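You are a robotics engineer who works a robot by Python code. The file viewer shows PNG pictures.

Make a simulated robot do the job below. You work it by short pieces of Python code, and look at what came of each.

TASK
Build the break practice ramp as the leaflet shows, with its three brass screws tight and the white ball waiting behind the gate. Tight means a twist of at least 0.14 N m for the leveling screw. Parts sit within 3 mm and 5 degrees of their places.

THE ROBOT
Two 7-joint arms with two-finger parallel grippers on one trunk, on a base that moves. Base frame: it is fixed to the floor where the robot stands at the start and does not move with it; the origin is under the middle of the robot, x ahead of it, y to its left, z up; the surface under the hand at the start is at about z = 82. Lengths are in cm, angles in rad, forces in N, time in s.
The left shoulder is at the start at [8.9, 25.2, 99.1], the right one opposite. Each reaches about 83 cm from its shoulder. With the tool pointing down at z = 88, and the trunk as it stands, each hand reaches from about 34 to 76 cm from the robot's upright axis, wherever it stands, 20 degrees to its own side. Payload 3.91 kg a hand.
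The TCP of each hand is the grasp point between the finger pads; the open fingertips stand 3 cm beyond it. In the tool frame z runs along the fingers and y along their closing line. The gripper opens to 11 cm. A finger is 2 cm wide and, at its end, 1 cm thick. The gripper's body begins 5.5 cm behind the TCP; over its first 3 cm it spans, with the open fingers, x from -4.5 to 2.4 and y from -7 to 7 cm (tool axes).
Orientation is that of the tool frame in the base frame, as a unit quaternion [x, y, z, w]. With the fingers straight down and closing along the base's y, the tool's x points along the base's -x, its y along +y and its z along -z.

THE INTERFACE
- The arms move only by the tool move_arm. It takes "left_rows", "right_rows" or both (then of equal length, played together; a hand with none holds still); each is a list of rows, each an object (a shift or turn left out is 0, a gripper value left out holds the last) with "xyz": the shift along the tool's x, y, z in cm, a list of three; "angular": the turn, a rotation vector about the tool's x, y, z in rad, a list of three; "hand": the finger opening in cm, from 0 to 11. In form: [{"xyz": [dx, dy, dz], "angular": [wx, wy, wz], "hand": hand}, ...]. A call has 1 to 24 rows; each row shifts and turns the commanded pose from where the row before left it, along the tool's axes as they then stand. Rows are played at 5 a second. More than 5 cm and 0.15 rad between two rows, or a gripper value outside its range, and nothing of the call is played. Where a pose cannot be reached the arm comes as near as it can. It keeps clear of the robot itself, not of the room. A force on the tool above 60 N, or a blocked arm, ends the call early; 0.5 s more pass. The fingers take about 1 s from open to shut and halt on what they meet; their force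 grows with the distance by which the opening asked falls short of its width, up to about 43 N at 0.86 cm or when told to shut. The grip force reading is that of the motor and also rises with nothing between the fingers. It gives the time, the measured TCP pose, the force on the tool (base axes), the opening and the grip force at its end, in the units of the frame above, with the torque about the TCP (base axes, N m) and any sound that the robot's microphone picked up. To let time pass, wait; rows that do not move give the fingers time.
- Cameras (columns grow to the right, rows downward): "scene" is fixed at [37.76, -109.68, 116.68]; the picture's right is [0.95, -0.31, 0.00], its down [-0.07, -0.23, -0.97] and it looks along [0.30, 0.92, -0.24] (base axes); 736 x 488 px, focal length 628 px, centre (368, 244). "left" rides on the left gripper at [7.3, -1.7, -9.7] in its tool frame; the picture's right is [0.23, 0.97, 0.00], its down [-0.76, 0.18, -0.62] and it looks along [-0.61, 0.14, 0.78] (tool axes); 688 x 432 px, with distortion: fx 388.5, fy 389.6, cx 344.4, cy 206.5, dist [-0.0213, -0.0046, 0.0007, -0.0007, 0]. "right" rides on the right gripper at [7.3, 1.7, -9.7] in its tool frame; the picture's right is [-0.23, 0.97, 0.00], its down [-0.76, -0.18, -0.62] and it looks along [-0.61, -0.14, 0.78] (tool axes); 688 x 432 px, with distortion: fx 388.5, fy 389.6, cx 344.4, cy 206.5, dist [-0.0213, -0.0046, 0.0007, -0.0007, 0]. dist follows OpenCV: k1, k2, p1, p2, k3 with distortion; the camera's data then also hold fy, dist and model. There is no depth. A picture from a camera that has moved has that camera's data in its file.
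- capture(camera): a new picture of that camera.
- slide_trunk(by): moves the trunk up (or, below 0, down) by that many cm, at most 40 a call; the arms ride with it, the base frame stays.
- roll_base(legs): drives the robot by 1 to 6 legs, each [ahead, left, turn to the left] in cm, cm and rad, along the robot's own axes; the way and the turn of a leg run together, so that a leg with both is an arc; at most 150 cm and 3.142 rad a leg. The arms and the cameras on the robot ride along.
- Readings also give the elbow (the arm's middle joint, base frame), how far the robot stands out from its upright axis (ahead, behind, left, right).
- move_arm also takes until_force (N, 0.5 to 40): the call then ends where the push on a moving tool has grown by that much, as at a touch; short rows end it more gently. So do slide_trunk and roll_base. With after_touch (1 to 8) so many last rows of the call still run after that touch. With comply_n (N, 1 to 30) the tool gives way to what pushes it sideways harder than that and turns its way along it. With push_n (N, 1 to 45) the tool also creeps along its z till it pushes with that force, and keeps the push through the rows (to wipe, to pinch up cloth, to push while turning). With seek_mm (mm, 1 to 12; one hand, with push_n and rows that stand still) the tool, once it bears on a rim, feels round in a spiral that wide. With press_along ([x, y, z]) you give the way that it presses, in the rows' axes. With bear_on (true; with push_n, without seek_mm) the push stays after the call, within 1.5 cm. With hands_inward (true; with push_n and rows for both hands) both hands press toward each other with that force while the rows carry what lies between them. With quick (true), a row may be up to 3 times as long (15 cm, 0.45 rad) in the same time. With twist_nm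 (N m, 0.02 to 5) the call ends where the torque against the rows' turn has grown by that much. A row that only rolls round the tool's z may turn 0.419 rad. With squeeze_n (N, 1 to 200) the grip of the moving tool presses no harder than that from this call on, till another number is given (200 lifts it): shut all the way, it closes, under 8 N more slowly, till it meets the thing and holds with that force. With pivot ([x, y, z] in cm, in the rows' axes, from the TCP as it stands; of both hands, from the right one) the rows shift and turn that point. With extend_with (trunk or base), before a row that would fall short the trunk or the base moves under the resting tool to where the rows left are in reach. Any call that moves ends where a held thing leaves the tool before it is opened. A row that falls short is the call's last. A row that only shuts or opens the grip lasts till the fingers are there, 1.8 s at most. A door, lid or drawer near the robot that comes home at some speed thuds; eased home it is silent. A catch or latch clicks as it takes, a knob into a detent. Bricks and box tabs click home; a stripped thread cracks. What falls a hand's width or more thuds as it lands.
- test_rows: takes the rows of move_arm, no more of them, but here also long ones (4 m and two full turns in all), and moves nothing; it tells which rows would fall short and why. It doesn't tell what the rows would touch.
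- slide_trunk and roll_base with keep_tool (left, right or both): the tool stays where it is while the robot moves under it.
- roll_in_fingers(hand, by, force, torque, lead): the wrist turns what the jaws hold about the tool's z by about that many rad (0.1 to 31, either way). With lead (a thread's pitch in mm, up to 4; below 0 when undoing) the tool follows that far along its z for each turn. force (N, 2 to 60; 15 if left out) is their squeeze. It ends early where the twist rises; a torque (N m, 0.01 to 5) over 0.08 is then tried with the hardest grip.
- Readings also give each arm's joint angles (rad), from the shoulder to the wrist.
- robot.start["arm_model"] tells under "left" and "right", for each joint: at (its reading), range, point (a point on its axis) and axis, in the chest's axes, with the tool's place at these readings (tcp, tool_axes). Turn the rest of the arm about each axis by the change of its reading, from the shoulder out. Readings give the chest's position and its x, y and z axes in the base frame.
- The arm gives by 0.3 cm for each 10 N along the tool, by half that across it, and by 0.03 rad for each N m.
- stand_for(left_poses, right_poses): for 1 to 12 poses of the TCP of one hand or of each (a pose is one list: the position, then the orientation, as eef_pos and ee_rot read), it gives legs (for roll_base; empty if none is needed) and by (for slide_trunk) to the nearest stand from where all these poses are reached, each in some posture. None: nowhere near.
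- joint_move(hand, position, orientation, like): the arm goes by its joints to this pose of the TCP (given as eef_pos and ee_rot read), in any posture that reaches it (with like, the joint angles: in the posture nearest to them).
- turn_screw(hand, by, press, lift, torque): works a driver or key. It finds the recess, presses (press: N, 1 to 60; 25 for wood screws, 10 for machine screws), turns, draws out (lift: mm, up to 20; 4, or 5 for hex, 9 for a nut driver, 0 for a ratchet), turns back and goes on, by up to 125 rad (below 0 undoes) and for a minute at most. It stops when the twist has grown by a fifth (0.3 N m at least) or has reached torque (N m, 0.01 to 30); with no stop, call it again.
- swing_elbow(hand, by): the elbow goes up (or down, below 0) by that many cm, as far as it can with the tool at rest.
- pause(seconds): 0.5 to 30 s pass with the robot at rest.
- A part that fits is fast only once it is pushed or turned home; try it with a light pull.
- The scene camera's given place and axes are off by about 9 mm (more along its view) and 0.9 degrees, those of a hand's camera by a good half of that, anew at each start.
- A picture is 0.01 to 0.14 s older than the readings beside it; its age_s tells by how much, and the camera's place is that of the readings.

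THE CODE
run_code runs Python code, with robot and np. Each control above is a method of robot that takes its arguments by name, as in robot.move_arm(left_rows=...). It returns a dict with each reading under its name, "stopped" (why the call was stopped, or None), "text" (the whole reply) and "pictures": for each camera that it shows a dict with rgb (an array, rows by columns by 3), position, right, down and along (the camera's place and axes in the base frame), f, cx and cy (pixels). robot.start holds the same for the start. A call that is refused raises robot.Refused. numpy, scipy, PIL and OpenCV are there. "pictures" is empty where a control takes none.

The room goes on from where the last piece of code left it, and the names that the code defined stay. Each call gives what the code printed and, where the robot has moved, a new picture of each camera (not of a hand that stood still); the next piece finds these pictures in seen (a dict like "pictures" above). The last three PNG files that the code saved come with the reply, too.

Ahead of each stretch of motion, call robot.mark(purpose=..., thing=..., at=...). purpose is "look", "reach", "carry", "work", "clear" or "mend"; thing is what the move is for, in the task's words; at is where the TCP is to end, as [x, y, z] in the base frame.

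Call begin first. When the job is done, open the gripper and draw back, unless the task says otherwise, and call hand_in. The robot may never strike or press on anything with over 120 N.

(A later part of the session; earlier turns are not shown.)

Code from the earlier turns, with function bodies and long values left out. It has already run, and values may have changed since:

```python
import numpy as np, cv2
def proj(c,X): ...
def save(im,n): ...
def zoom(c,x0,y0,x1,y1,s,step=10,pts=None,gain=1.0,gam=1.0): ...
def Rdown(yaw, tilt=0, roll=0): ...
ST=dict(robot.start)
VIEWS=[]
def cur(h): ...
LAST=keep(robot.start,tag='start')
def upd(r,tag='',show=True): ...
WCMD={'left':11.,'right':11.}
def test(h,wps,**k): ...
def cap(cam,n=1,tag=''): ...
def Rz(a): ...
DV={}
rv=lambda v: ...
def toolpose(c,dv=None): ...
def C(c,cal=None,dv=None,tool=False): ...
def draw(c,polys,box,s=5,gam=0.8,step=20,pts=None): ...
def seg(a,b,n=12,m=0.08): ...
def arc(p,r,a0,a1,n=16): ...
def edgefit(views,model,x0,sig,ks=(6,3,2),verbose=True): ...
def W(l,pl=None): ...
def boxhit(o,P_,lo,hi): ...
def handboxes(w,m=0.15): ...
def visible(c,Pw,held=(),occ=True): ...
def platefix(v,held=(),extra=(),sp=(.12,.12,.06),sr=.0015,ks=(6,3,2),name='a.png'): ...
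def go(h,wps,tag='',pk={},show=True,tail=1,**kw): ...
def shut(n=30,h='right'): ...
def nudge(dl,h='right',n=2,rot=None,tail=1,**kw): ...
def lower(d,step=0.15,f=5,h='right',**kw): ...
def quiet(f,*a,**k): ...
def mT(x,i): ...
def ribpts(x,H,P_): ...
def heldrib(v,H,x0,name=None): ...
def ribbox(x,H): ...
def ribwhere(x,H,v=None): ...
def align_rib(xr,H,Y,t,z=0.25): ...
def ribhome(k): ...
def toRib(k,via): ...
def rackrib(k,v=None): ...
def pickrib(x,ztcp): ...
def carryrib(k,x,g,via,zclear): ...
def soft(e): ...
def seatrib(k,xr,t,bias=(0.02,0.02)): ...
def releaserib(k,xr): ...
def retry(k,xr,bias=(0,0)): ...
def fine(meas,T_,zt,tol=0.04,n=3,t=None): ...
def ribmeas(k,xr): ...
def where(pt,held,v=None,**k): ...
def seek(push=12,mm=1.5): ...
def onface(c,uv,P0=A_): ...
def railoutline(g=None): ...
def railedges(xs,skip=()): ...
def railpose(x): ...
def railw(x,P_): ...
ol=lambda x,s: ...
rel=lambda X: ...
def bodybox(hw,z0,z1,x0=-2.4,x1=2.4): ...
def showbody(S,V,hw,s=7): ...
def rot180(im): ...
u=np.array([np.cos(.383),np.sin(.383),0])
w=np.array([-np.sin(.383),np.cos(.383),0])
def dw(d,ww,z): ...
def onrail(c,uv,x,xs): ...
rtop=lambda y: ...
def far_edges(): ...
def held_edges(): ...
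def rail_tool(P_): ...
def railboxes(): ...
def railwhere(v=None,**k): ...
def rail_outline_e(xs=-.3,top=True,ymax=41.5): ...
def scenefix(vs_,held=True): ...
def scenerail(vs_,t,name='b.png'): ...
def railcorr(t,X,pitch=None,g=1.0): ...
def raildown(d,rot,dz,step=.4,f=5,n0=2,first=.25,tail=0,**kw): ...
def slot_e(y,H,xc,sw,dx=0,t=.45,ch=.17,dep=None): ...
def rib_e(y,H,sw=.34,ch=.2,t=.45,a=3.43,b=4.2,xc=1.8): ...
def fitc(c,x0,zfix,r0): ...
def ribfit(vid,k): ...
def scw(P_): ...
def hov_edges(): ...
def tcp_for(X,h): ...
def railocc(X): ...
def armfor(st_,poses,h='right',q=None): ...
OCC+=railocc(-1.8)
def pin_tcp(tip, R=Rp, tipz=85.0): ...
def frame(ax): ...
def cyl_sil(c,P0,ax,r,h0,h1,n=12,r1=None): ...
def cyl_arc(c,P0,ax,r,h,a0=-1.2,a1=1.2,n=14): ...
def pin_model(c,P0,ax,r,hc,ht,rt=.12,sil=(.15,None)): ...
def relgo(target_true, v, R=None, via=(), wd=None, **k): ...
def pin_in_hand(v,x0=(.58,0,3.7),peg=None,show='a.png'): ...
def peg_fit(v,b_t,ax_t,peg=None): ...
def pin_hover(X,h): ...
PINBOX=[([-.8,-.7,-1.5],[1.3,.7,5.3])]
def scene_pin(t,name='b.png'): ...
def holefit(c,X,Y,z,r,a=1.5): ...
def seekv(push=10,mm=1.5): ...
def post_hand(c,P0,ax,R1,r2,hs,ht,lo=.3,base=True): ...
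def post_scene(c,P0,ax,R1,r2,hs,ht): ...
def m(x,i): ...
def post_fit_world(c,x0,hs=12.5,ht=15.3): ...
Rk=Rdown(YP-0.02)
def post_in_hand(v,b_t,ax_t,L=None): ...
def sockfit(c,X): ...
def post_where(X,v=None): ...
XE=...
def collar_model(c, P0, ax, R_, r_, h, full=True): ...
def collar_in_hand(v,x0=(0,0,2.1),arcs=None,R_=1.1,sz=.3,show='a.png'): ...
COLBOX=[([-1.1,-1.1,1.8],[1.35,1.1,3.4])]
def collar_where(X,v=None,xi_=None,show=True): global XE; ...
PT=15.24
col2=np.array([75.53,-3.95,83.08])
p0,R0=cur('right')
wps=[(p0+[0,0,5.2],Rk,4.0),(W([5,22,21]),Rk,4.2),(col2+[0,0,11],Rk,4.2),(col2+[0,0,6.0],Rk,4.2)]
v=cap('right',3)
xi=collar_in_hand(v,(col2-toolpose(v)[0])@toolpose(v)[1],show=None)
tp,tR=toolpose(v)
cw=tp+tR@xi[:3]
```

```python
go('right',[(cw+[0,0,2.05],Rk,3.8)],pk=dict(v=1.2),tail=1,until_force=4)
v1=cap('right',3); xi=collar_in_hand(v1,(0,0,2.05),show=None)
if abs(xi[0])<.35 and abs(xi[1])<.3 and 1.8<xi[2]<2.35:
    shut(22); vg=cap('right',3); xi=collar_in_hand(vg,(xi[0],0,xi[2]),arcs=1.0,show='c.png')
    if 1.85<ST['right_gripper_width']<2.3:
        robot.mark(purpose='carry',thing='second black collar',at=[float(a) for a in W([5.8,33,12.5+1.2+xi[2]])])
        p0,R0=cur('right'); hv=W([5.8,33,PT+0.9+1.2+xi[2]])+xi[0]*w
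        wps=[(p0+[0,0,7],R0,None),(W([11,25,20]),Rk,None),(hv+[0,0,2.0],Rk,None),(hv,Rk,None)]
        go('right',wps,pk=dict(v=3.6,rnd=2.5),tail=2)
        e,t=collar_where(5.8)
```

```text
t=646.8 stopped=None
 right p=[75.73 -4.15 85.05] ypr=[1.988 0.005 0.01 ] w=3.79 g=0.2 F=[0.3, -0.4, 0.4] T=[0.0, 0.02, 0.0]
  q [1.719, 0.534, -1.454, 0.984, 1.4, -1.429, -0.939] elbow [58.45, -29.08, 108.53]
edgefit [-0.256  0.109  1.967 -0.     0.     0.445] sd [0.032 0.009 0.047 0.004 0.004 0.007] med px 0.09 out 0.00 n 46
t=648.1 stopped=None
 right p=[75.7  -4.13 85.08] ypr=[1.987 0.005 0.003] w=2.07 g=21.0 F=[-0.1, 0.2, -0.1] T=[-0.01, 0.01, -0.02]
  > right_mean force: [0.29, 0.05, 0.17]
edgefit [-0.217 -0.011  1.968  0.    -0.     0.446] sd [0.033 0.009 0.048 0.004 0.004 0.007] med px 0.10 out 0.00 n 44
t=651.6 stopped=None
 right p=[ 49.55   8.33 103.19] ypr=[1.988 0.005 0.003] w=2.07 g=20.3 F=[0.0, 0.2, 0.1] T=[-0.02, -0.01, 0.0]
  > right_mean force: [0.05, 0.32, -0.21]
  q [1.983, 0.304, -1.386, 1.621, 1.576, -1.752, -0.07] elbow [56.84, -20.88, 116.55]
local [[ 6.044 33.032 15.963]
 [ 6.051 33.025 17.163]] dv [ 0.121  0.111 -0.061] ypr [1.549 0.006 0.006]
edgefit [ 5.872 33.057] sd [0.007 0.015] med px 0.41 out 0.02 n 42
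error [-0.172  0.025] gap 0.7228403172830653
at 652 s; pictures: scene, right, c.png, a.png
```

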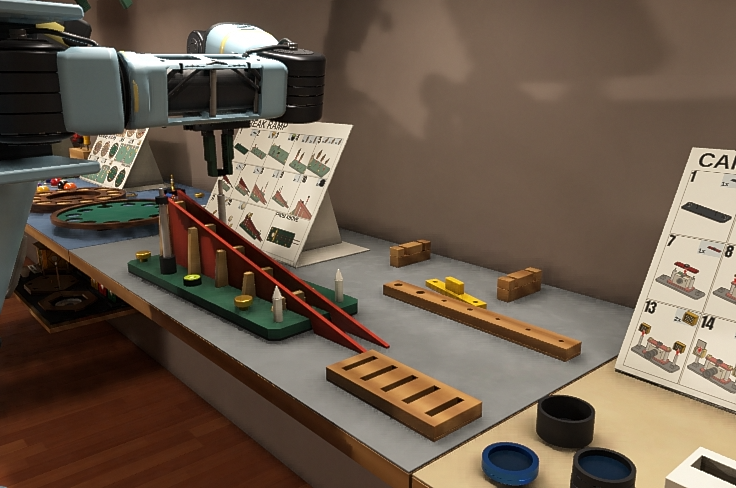

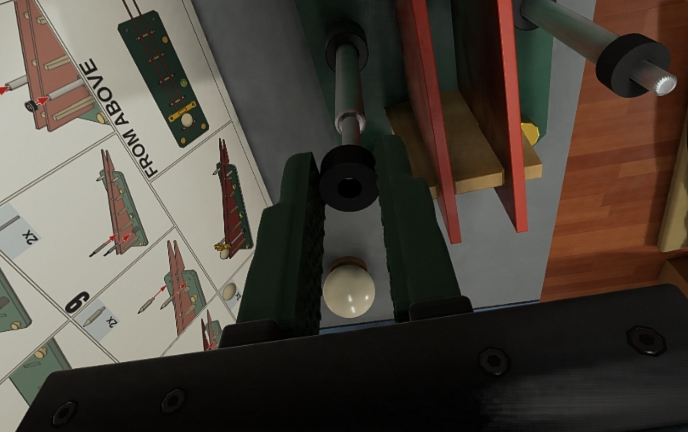

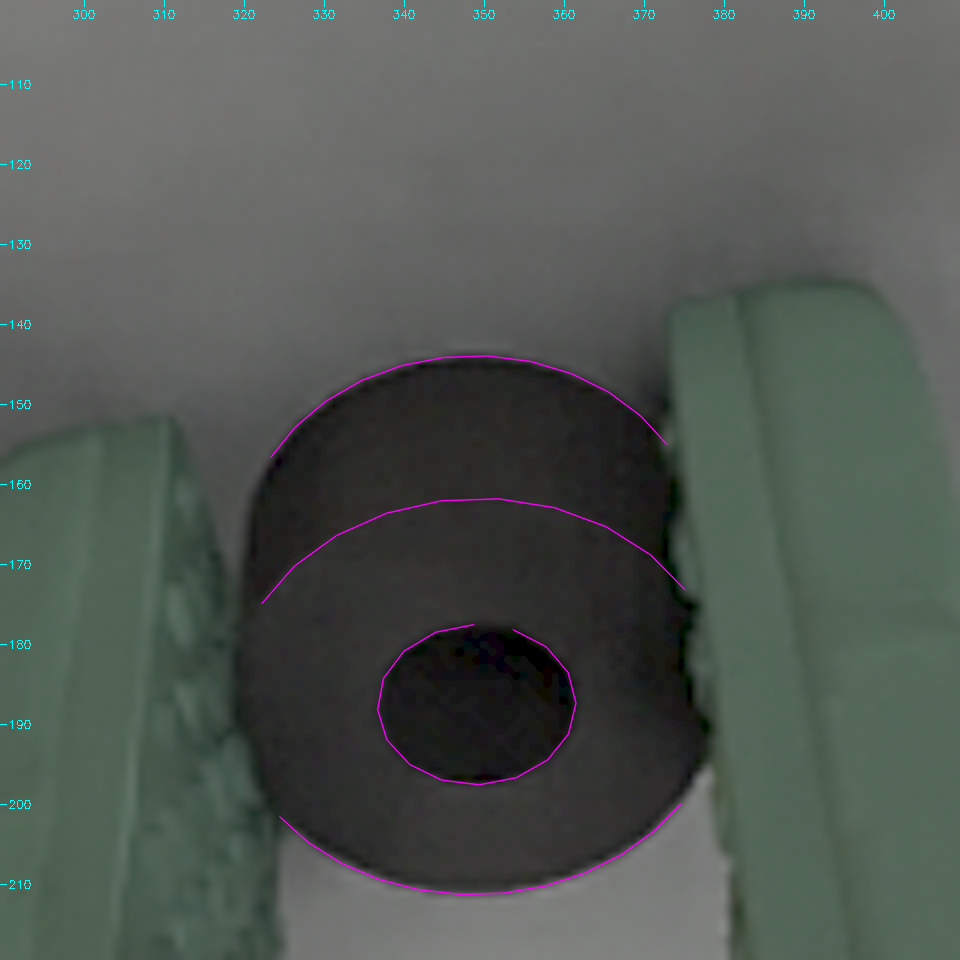

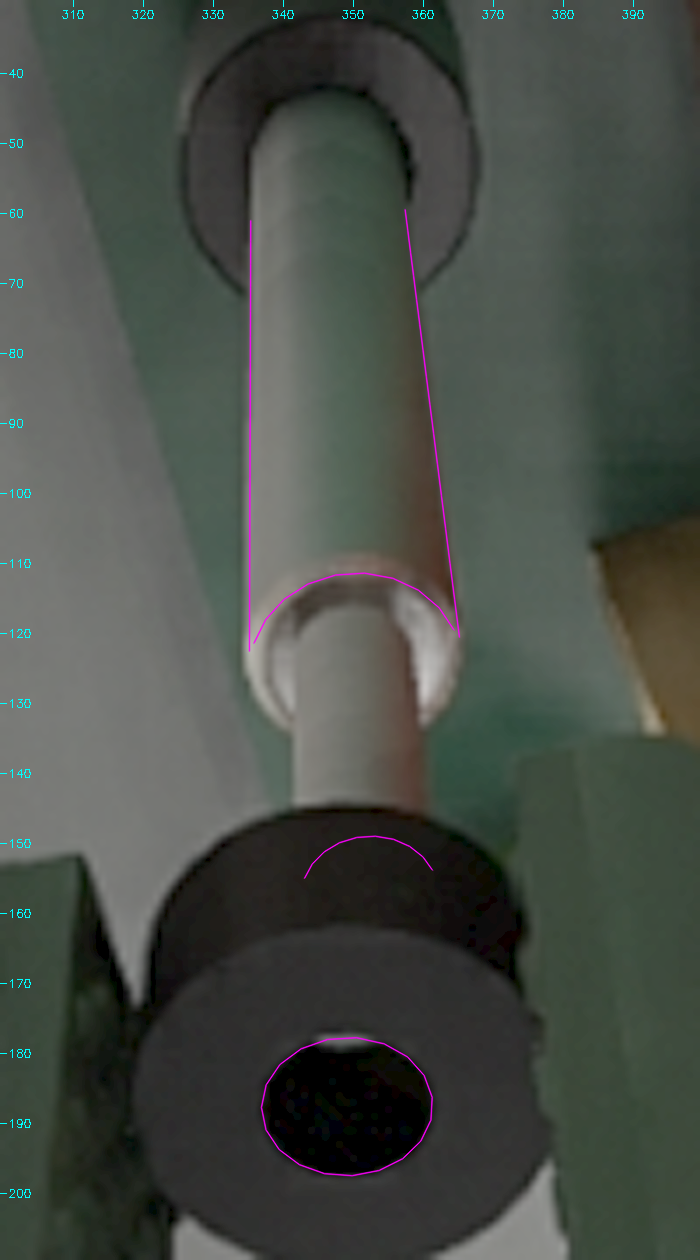

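```python
VBALL=[LAST['right']]
nudge([-0.13,-0.01,-0.5],n=1,tail=2)
e,t=collar_where(5.8); VBALL.append(LAST['right'])
```

```text
t=652.3 stopped=None
 right p=[ 49.38   8.3  102.68] ypr=[1.987 0.005 0.003] w=2.07 g=20.5 F=[-0.4, -0.7, 0.1] T=[0.0, 0.02, 0.01]
  > right_mean force: [-0.18, -0.54, -0.07]
local [[ 5.81  33.035 15.444]
 [ 5.817 33.029 16.644]] dv [ 0.076  0.045 -0.069] ypr [1.548 0.005 0.006]
edgefit [ 5.873 33.059] sd [0.008 0.015] med px 0.38 out 0.07 n 41
error [0.064 0.023] gap 0.2042282534861002
at 652 s; pictures: scene, right, a.png
```

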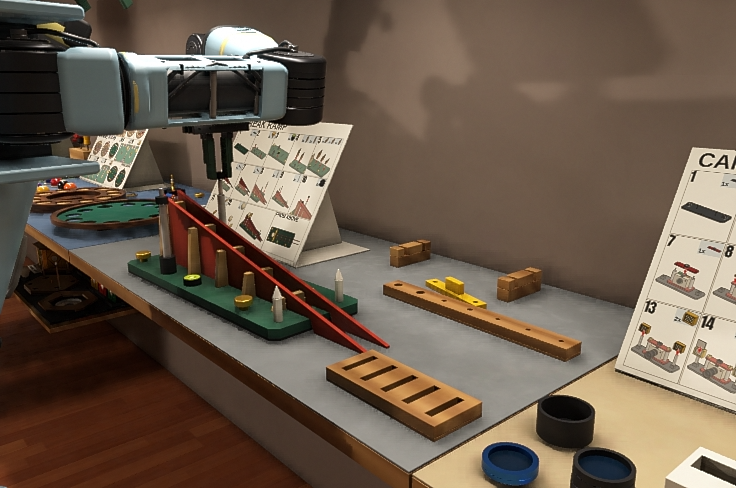

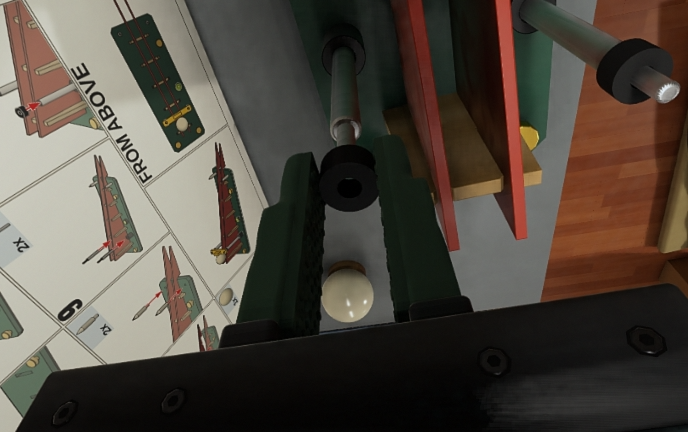

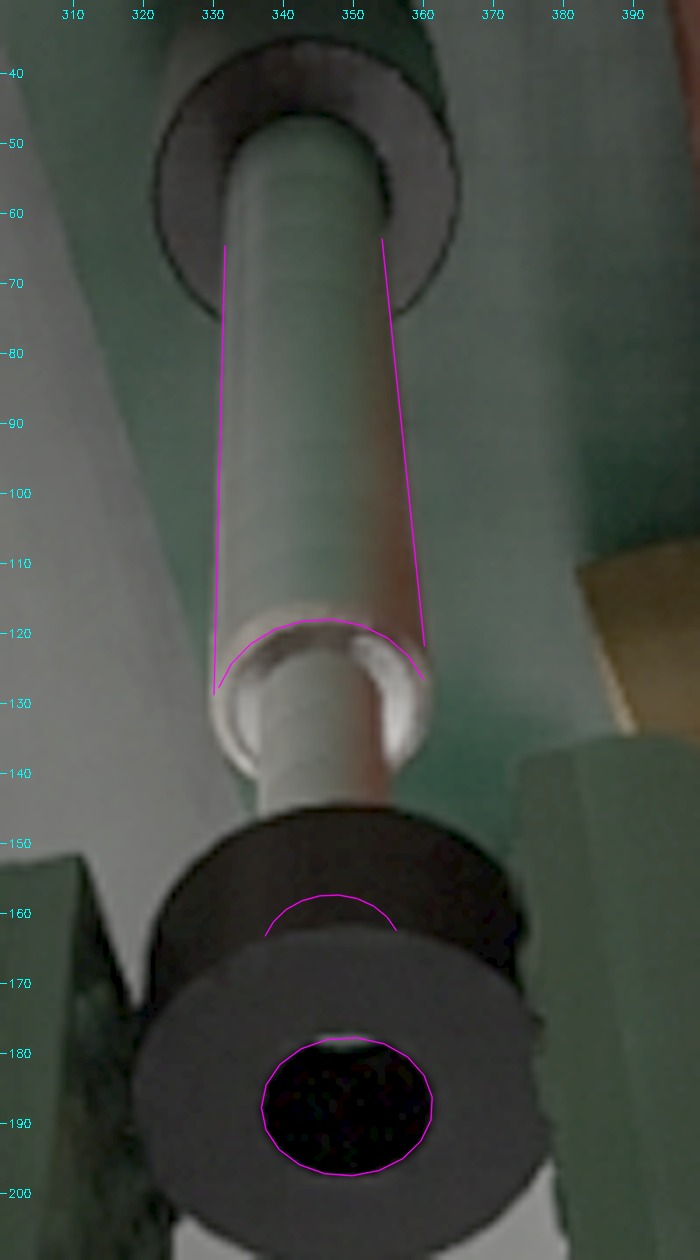

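```python
lower(3.3,step=.16,f=4)
v=cap('right',3); t=where(np.array([xi[:3]+[0,0,1.2],xi[:3]]),COLBOX,v,name=None); VBALL.append(v)
save(zoom(v,290,60,410,260,6,step=10,gam=.55),'a.png')
```

```text
t=657.0 stopped=stopped in row 21 (right hand): the force on the tool changed by as much as was asked; the commanded pose now lies on the row's line, as far along as the tool got
 right p=[49.39  8.35 99.72] ypr=[1.988 0.005 0.003] w=2.07 g=20.7 F=[0.8, 0.8, 0.2] T=[-0.03, 0.0, -0.01]
local [[ 5.858 33.066 12.428]
 [ 5.865 33.06  13.628]] dv [ 0.096  0.045 -0.125] ypr [1.55  0.005 0.006]
at 657 s; pictures: scene, right, a.png
```

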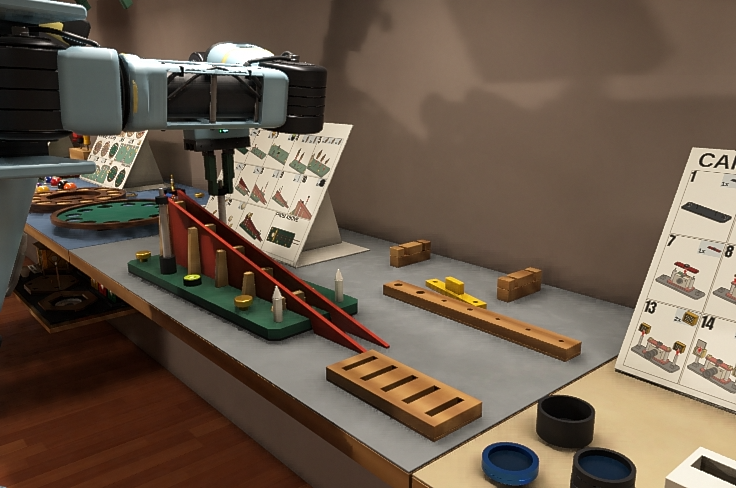

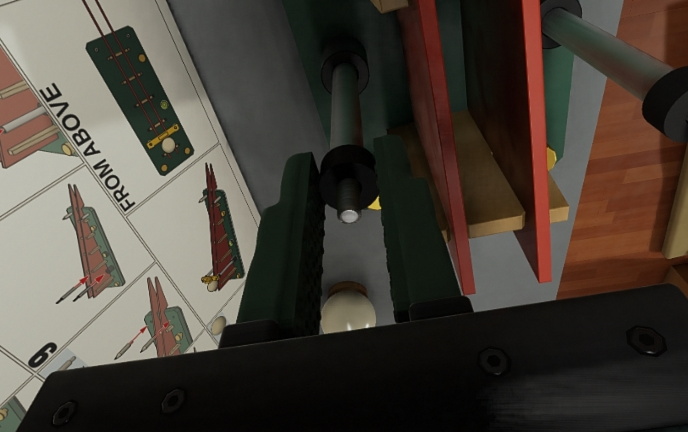

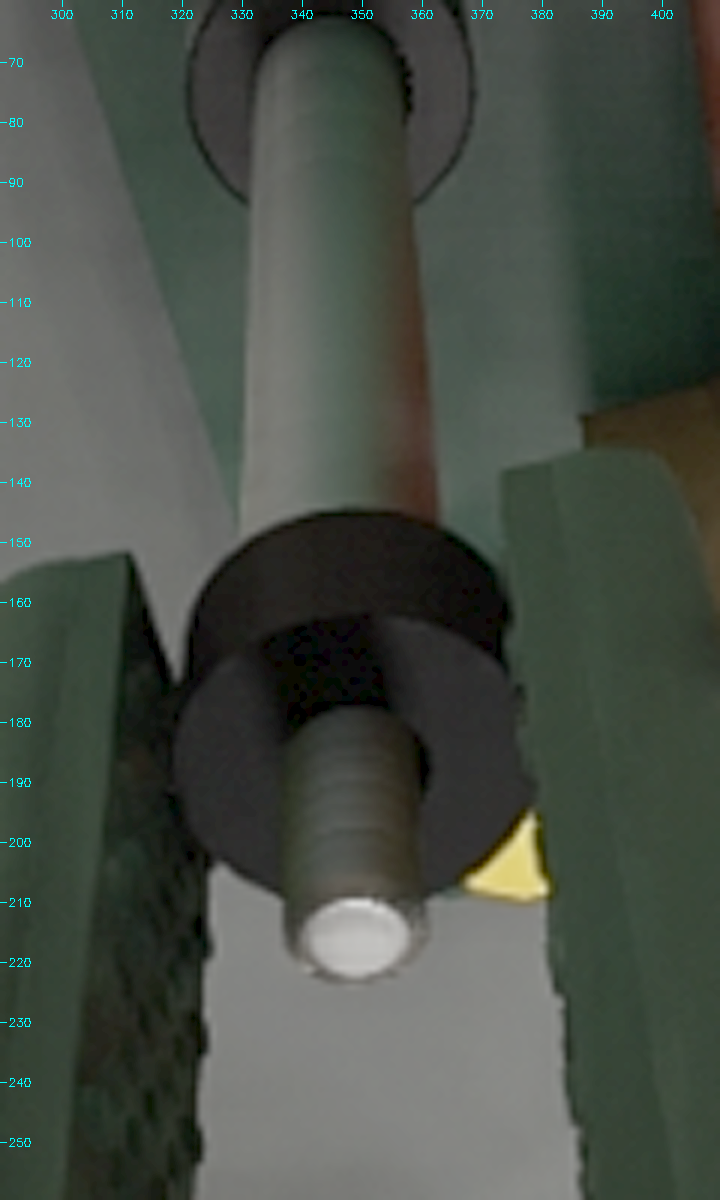

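```python
def rectify(c,size=(1400,1100)):
    # leaflet plane from its known corners
    A=np.array([46.5,43.5,82.1]);B=np.array([62,4.5,82.1]);Tt=np.array([73.6,9,109.5])
    ex=(B-A); ey=(Tt-B)
    s,t_=np.meshgrid(np.linspace(0,1.02,size[0]),np.linspace(.72,-.02,size[1]//2))
    P_=A+s[...,None]*ex+t_[...,None]*ey; uv=proj(c,P_.reshape(-1,3)).reshape(*s.shape,2).astype(np.float32)
    im=cv2.remap(c['rgb'],np.nan_to_num(uv[...,0],nan=-9),np.nan_to_num(uv[...,1],nan=-9),cv2.INTER_CUBIC)
    return cv2.resize(im,(size[0],int(size[0]*.74*np.linalg.norm(ey)/np.linalg.norm(ex))))
save(rectify(C(104)),'a.png'); save(rectify(C(VBALL[0])),'b.png')
gv=[vv for vv in VIEWS if vv['cam']=='right' and vv['id']>125 and visible(C(vv),np.array([[83.5,-20.6,84]]),occ=False).all()]
print([(vv['id'],vv['id'] in DV) for vv in gv])
ims=[]
for vv in gv[:8]:
    uv=proj(C(vv),np.array([[83.5,-20.6,83]]))[0]; x0=int(np.clip(uv[0]-70,0,548)); y0=int(np.clip(uv[1]-120,0,192))
    im=zoom(vv,x0,y0,x0+140,y0+240,2.5 if False else 3,step=0,gam=.8); cv2.putText(im,str(vv['id']),(5,25),0,.8,(0,255,255),2); ims.append(im)
while len(ims)<8: ims.append(np.zeros_like(ims[0]))
save(np.vstack([np.hstack(ims[:4]),np.hstack(ims[4:8])]),'c.png')
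```

```text
[(141, True), (143, True), (144, False), (149, True), (151, True), (152, True)]
at 657 s; pictures: a.png, b.png, c.png
```

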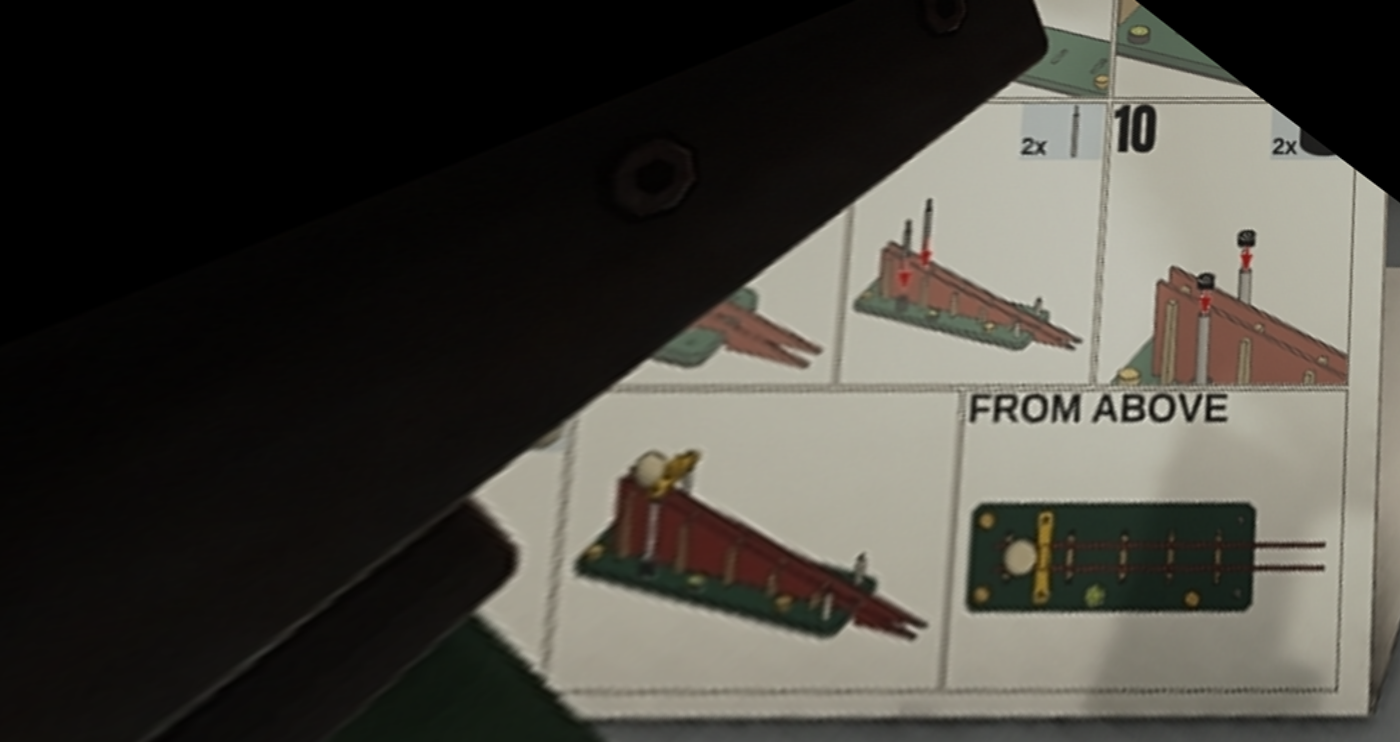

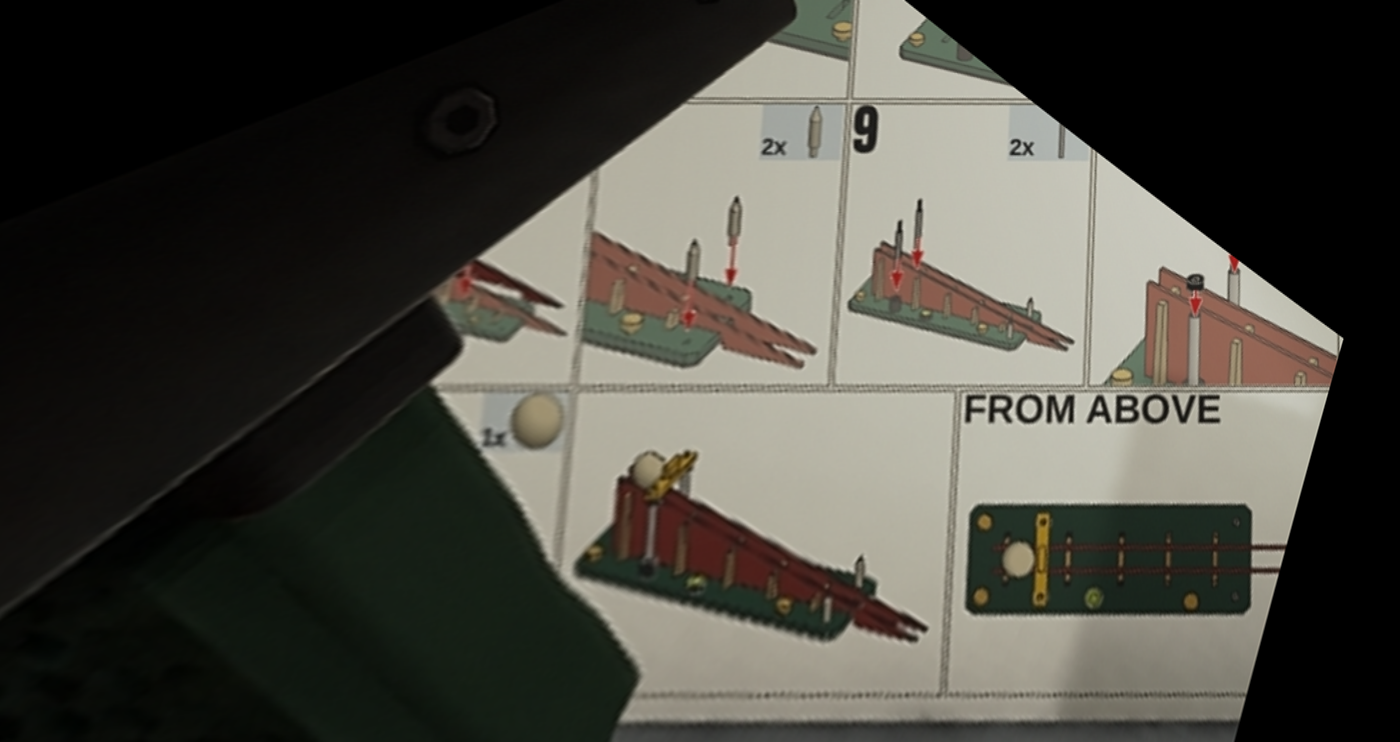

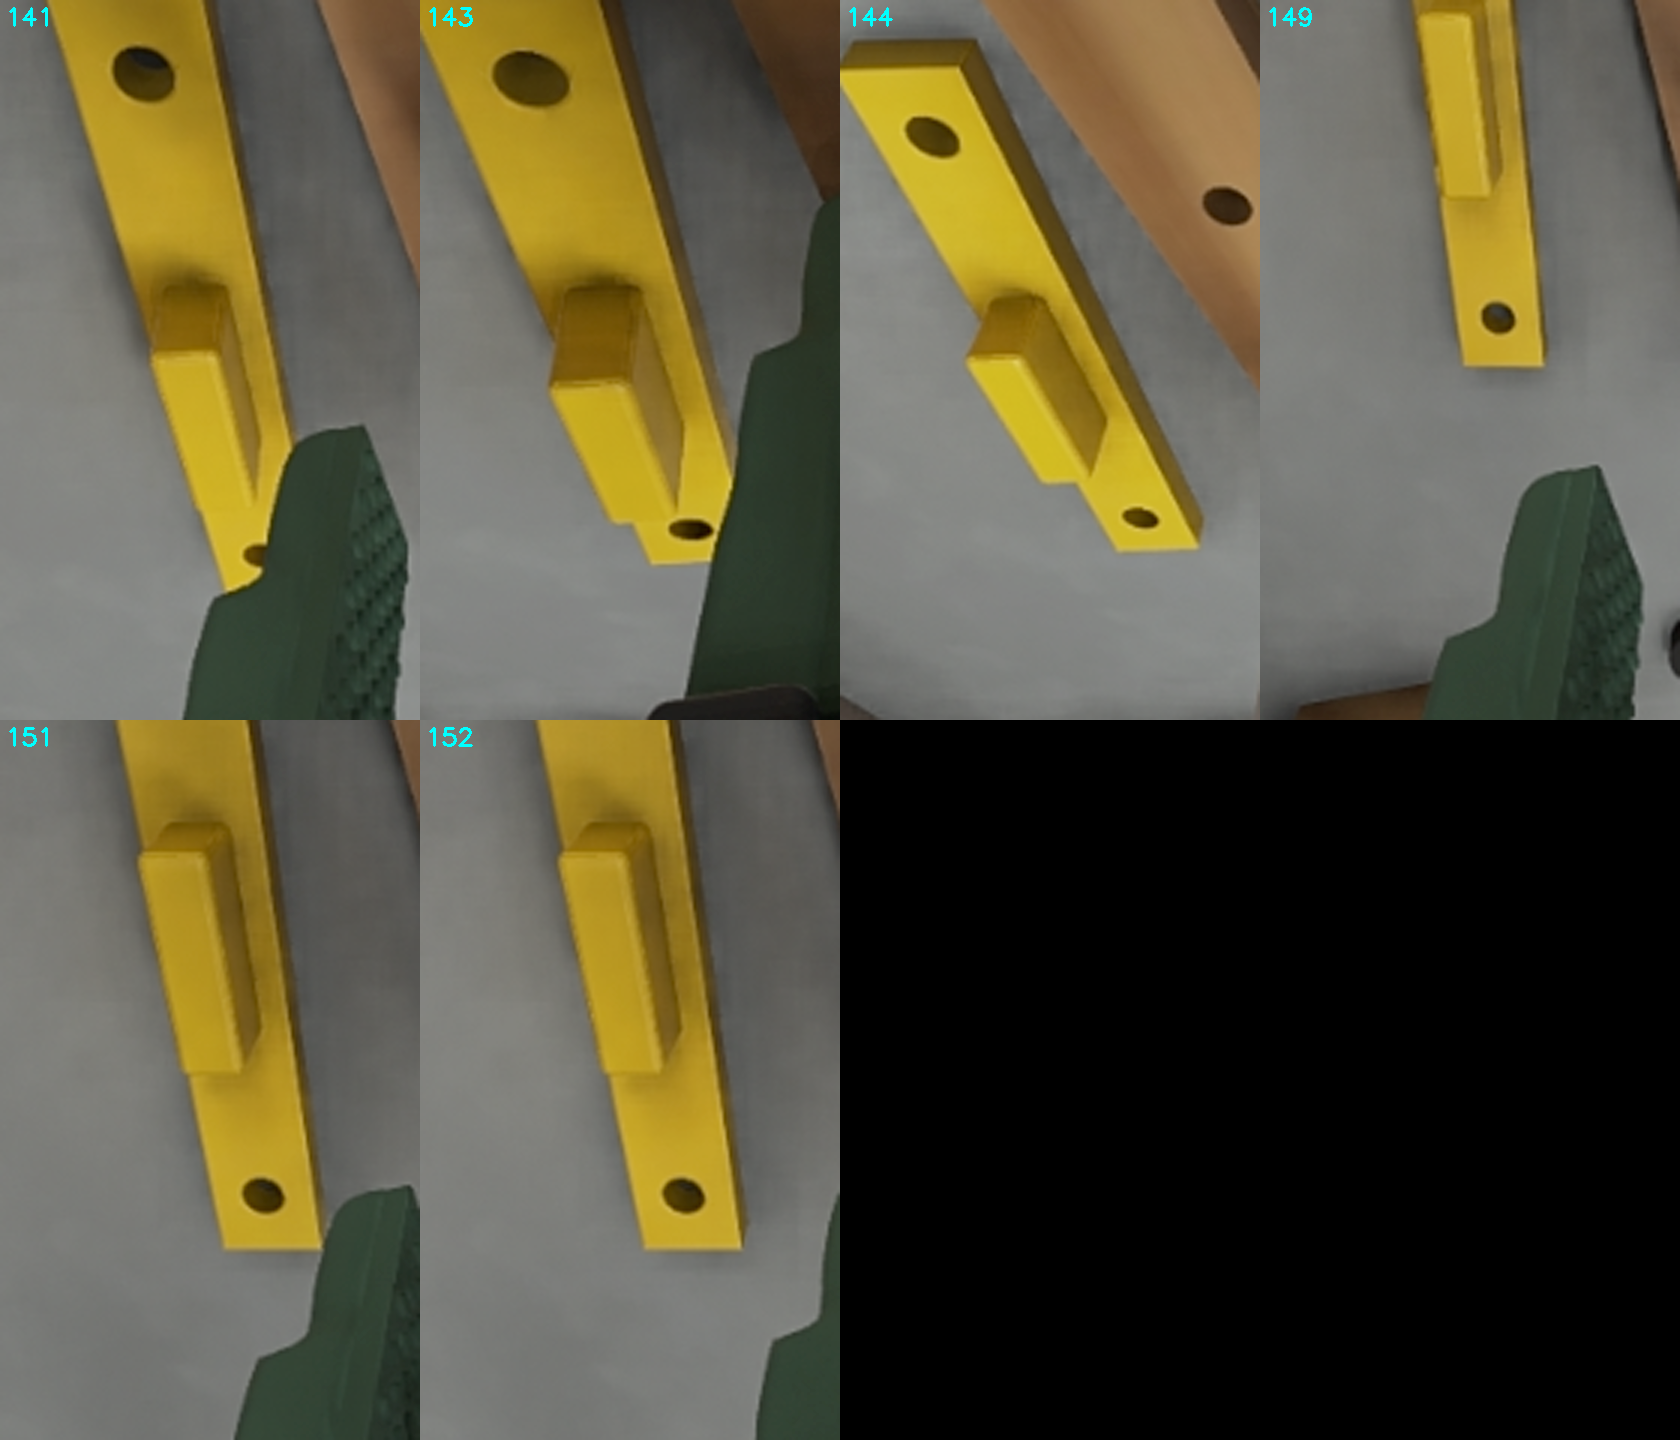

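```python
quiet(platefix,VIEWS[144],PINBOX,extra=XE,name=None)
# gate frame: a along the bar (toward the left hole), b across (to the left of a), z=0 on the bar's top face
def gate_edges(g):
    L,Wd,T,S,r_,hl,hw,hh=g; E={}
    for s in(-1,1):
        E['side%d'%s]=seg([-L,s*Wd,0],[L,s*Wd,0],40,.02); E['end%d'%s]=seg([s*L,-Wd,0],[s*L,Wd,0],8,.12)
        E['hole%d'%s]=arc([s*S,0,0],r_,0,2*np.pi*15/16,16)
        E['htop%d'%s]=seg([-hl,s*hw,hh],[hl,s*hw,hh],12,.08)
    E['hend-1']=seg([-hl,-hw,hh],[-hl,hw,hh],5,.2); E['hfoot']=seg([-hl,-hw,0],[-hl,hw,0],5,.2)
    E['bend']=seg([-L,-Wd,-T],[-L,Wd,-T],8,.12); E['bside']=seg([-L,Wd,-T],[L,Wd,-T],40,.02)
    return E
def gatew(x,P_): return np.array(P_,float)@Rz(x[3]).T+x[:3]
g0=np.array([7.3,1.0,.8,5.8,.45,2.0,.45,1.5]); xg0=np.array([83.52,-20.55,82.75,1.722])
gvs=[C(i) for i in (141,143,144,149,151,99,100)]
def masks(c,x,g,held=()):
    E=gate_edges(g); M={}
    o=(c['position']-x[:3])@Rz(x[3])
    for k,e in E.items():
        ok=visible(c,gatew(x,e),held,occ=False)
        if not k.startswith('h') or k.startswith('hole'): ok&=~boxhit(o,e,[-g[5]-.1,-g[6]-.1,0.05],[g[5]+.1,g[6]+.1,g[7]+.1])
        if k=='bend' and o[0]>-g[0]-1.5: ok[:]=False
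        if k=='bside' and o[1]<g[1]+2: ok[:]=False
        if k=='hfoot' and o[0]>-g[5]-2: ok[:]=False
        M[k]=ok
    return M
x_=np.r_[xg0,g0,np.zeros(3*len(gvs))]
for it in range(2):
    MS=[masks(c_,x_[:4],x_[4:12]) for c_ in gvs]
    def m(x,i):
        E=gate_edges(x[4:12]); out=[]
        for k,e in E.items():
            idx=np.where(MS[i][k])[0]
            for gi in np.split(idx,np.where(np.diff(idx)>1)[0]+1):
                if len(gi)>=2: out.append(gatew(x[:4],e[gi])+x[12+3*i:15+3*i])
        return out
    x_[12:]=0
    x_=edgefit(gvs,m,x_,[.2,.2,.2,.02,.2,.1,.15,.02,.05,.2,.1,.3]+[.08]*(3*len(gvs)),(8,4,2,1.5) if it==0 else (3,2,1.5),verbose=False)
print(x_[:4],x_[4:12]); print(x_[12:].reshape(-1,3))
XG,GG=x_[:4].copy(),x_[4:12].copy()
save(np.hstack([draw(gvs[2],m(x_,2),(50,30,200,230),4,step=0),draw(gvs[4],m(x_,4),(170,0,290,200),4,step=0),draw(gvs[0],m(x_,0),(180,0,290,200),4,step=0)]),'a.png')
```

```text
[ 83.517 -20.472  82.813   1.723] [7.197 1.098 0.004 5.783 0.452 2.005 0.558 1.907]
[[-0.068  0.079 -0.001]
 [ 0.054 -0.092  0.048]
 [ 0.022 -0.017  0.029]
 [ 0.031 -0.011 -0.03 ]
 [-0.041  0.031 -0.077]
 [ 0.034  0.091  0.016]
 [-0.033 -0.082  0.017]]
at 657 s; pictures: a.png
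```

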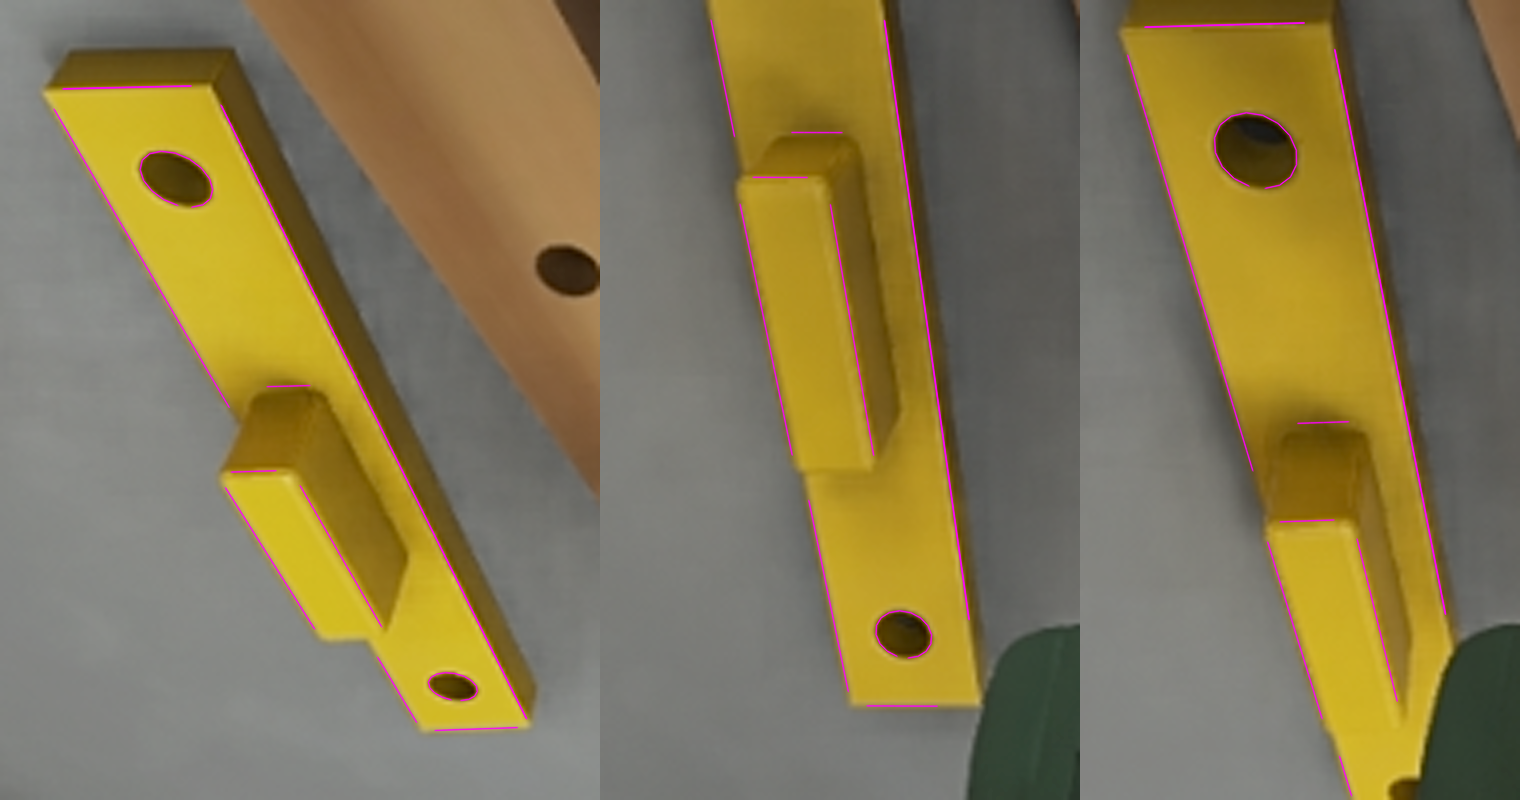

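```python
GG=np.array([7.2,1.1,.9,5.8,.452,2.0,.56,1.93])
p0,R0=cur('right')
robot.mark(purpose='clear',thing='second black collar',at=[float(p0[0]),float(p0[1]),104.5])
upd(robot.move_arm(right_rows=[{'hand':4.0}])); WCMD['right']=4.0
OCC+= [([X-1,32,12.5],[X+1,34,13.7]) for X in(-5.8,5.8)]
Rg=Rdown(XG[3]); gG=gatew(XG,[-1.15,0,3.3])
robot.mark(purpose='reach',thing='yellow gate',at=[float(a) for a in gG])
p0,R0=cur('right')
wps=[(p0+[0,0,5.0],Rk,4.0),(p0+[0,0,5.2]+4*u-6*w,Rk,3.8),(gG+[0,0,9],Rg,3.2),(gG+[0,0,4.0],Rg,3.2)]
test('right',wps)
go('right',wps,pk=dict(v=4.0,rnd=2.0),tail=1)
v=cap('right',3); c=C(v)
def gate_fit(c,x0,sig,keys=None,held=(),ks=(8,4,2,1.5),R0=None):
    # x: position, yaw, pitch (about b), roll (about a)
    gw=lambda x,P_:np.array(P_,float)@((np.eye(3) if R0 is None else R0)@Rz(x[3])@rv([x[5],x[4],0])).T+x[:3]
    E=gate_edges(GG); x=np.r_[x0,np.zeros(6-len(x0))]
    Rr_=(np.eye(3) if R0 is None else R0)@Rz(x[3]); o=(c['position']-x[:3])@Rr_; out=[]
    for k,e in E.items():
        if k in('bend','bside','hfoot') or (keys and k not in keys): continue
        P_=gw(x,e); uv=proj(c,P_); ok=(uv[:,0]>3)&(uv[:,0]<684)&(uv[:,1]>2)&(uv[:,1]<428)
        Pt=P_ if R0 is not None else (P_-toolpose(c)[0])@toolpose(c)[1]; ot=C(c,tool=True)['position']
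        for lo,hi in handboxes(c['w']): ok&=~boxhit(ot,Pt,lo,hi)
        if not k.startswith('h') or k.startswith('hole'): ok&=~boxhit(o,e,[-2.1,-.7,0.05],[2.1,.7,2.05])
        idx=np.where(ok)[0]
        out+=[e[gi] for gi in np.split(idx,np.where(np.diff(idx)>1)[0]+1) if len(gi)>=2]
    x=edgefit([c],lambda x,i:[gw(x,e) for e in out],x,sig,ks)
    save(draw(c,[gw(x,e) for e in out],(260,0,440,300),4,step=20,gam=.8),'a.png'); return x,gw
xg,gw=gate_fit(c,XG,[.3,.3,.15,.01,.002,.002])
```

```text
t=657.6 stopped=None
 right p=[49.38  8.34 99.72] ypr=[1.988 0.005 0.003] w=4.00 g=0.0 F=[0.6, 0.8, -0.1] T=[0.0, -0.07, -0.03]
  > right_mean force: [-0.36, 0.68, 0.2]
16 rows: every row is in reach
t=661.5 stopped=None
 right p=[ 83.69 -21.64  90.52] ypr=[ 1.724 -0.01  -0.003] w=3.23 g=0.0 F=[-0.4, -0.5, -0.3] T=[-0.02, 0.0, 0.02]
  q [1.785, 0.864, -1.424, 0.995, 1.456, -1.494, -0.997] elbow [58.75, -39.59, 112.15]
edgefit [ 83.59  -20.549  82.972   1.722  -0.002   0.001] sd [0.004 0.017 0.029 0.001 0.002 0.002] med px 0.11 out 0.00 n 137
at 662 s; pictures: scene, right, a.png
```

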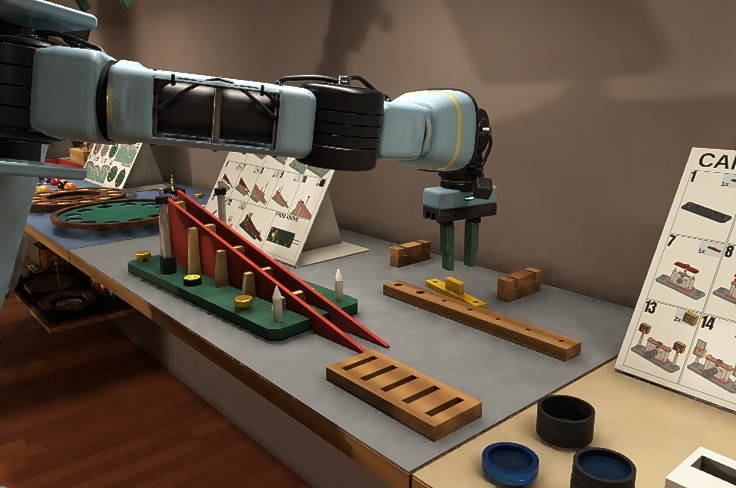

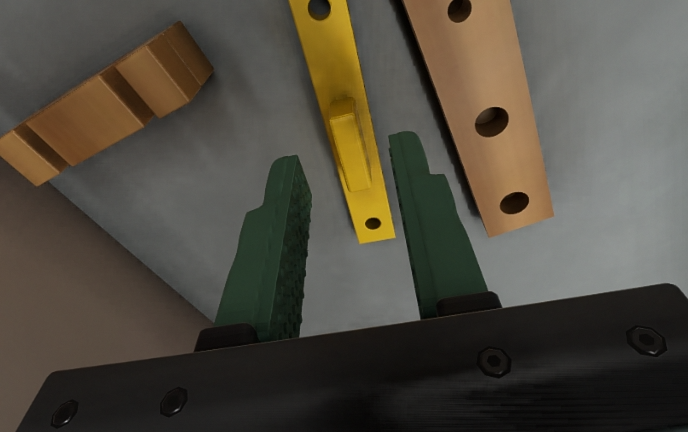

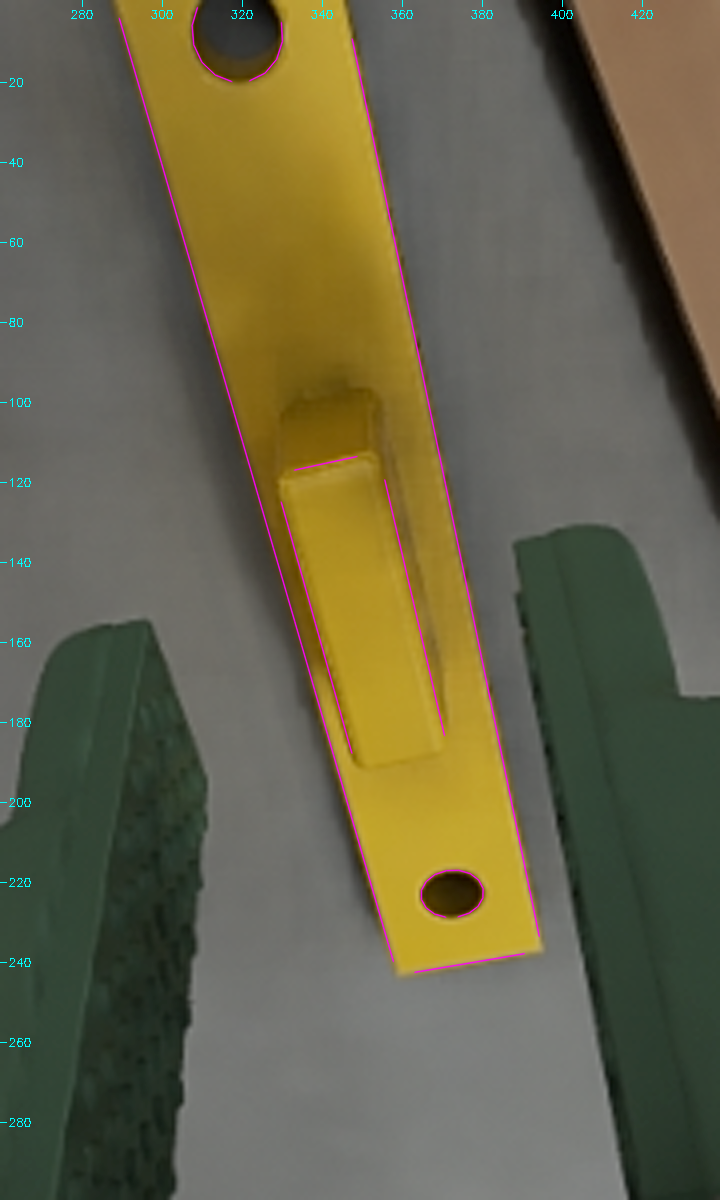

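```python
gG=gatew(xg[:4],[-1.15,0,3.3]); Rg=Rdown(xg[3],-0.004)
go('right',[(gG,Rg,2.8)],pk=dict(v=1.3),tail=1,until_force=4)
v1=cap('right',3); x1,gw=gate_fit(C(v1),xg[:4],[.3,.3,.15,.01,.002,.002]); tp,tR=toolpose(v1)
ct_=(x1[:3]-tp)@tR; print('centre in tool',ct_)
if abs(ct_[1])<.3 and -1.5<ct_[0]<-.6 and 3.05<ct_[2]<3.7:
    shut(40); vg=cap('right',3)
    x2_,gw=gate_fit(C(vg),x1[:4],[.2,.2,.06,.01,.002,.004],keys=['side-1','side1','hole-1','hend-1','htop-1','htop1']); tp,tR=toolpose(vg)
    GT=(gw(x2_,[[-5.8,0,-.9],[5.8,0,-.9],[0,0,0],[0,1,0]])-tp)@tR; print(GT)
```

```text
t=663.8 stopped=None
 right p=[ 83.78 -21.7   86.18] ypr=[1.724 0.002 0.001] w=2.81 g=0.2 F=[-0.6, 0.4, 1.0] T=[-0.01, -0.01, 0.0]
  q [1.71, 0.827, -1.412, 0.92, 1.452, -1.419, -1.035] elbow [58.3, -38.98, 110.13]
edgefit [ 83.514 -20.556  82.886   1.724  -0.001  -0.   ] sd [0.004 0.011 0.019 0.001 0.002 0.002] med px 0.16 out 0.01 n 114
centre in tool [-1.166  0.085  3.296]
t=664.6 stopped=None
 right p=[ 83.79 -21.64  86.35] ypr=[1.724 0.002 0.001] w=1.04 g=43.1 F=[0.3, -0.1, 0.3] T=[-0.01, 0.03, 0.02]
  > right_mean force: [0.12, -0.08, -0.23]
edgefit [ 83.636 -20.53   82.96    1.723   0.      0.001] sd [0.009 0.012 0.03  0.002 0.002 0.004] med px 0.18 out 0.02 n 52
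[[ 4.686 -0.02   4.281]
 [-6.914 -0.023  4.303]
 [-1.115 -0.022  3.392]
 [-1.116  0.978  3.392]]
at 665 s; pictures: scene, right, a.png
```

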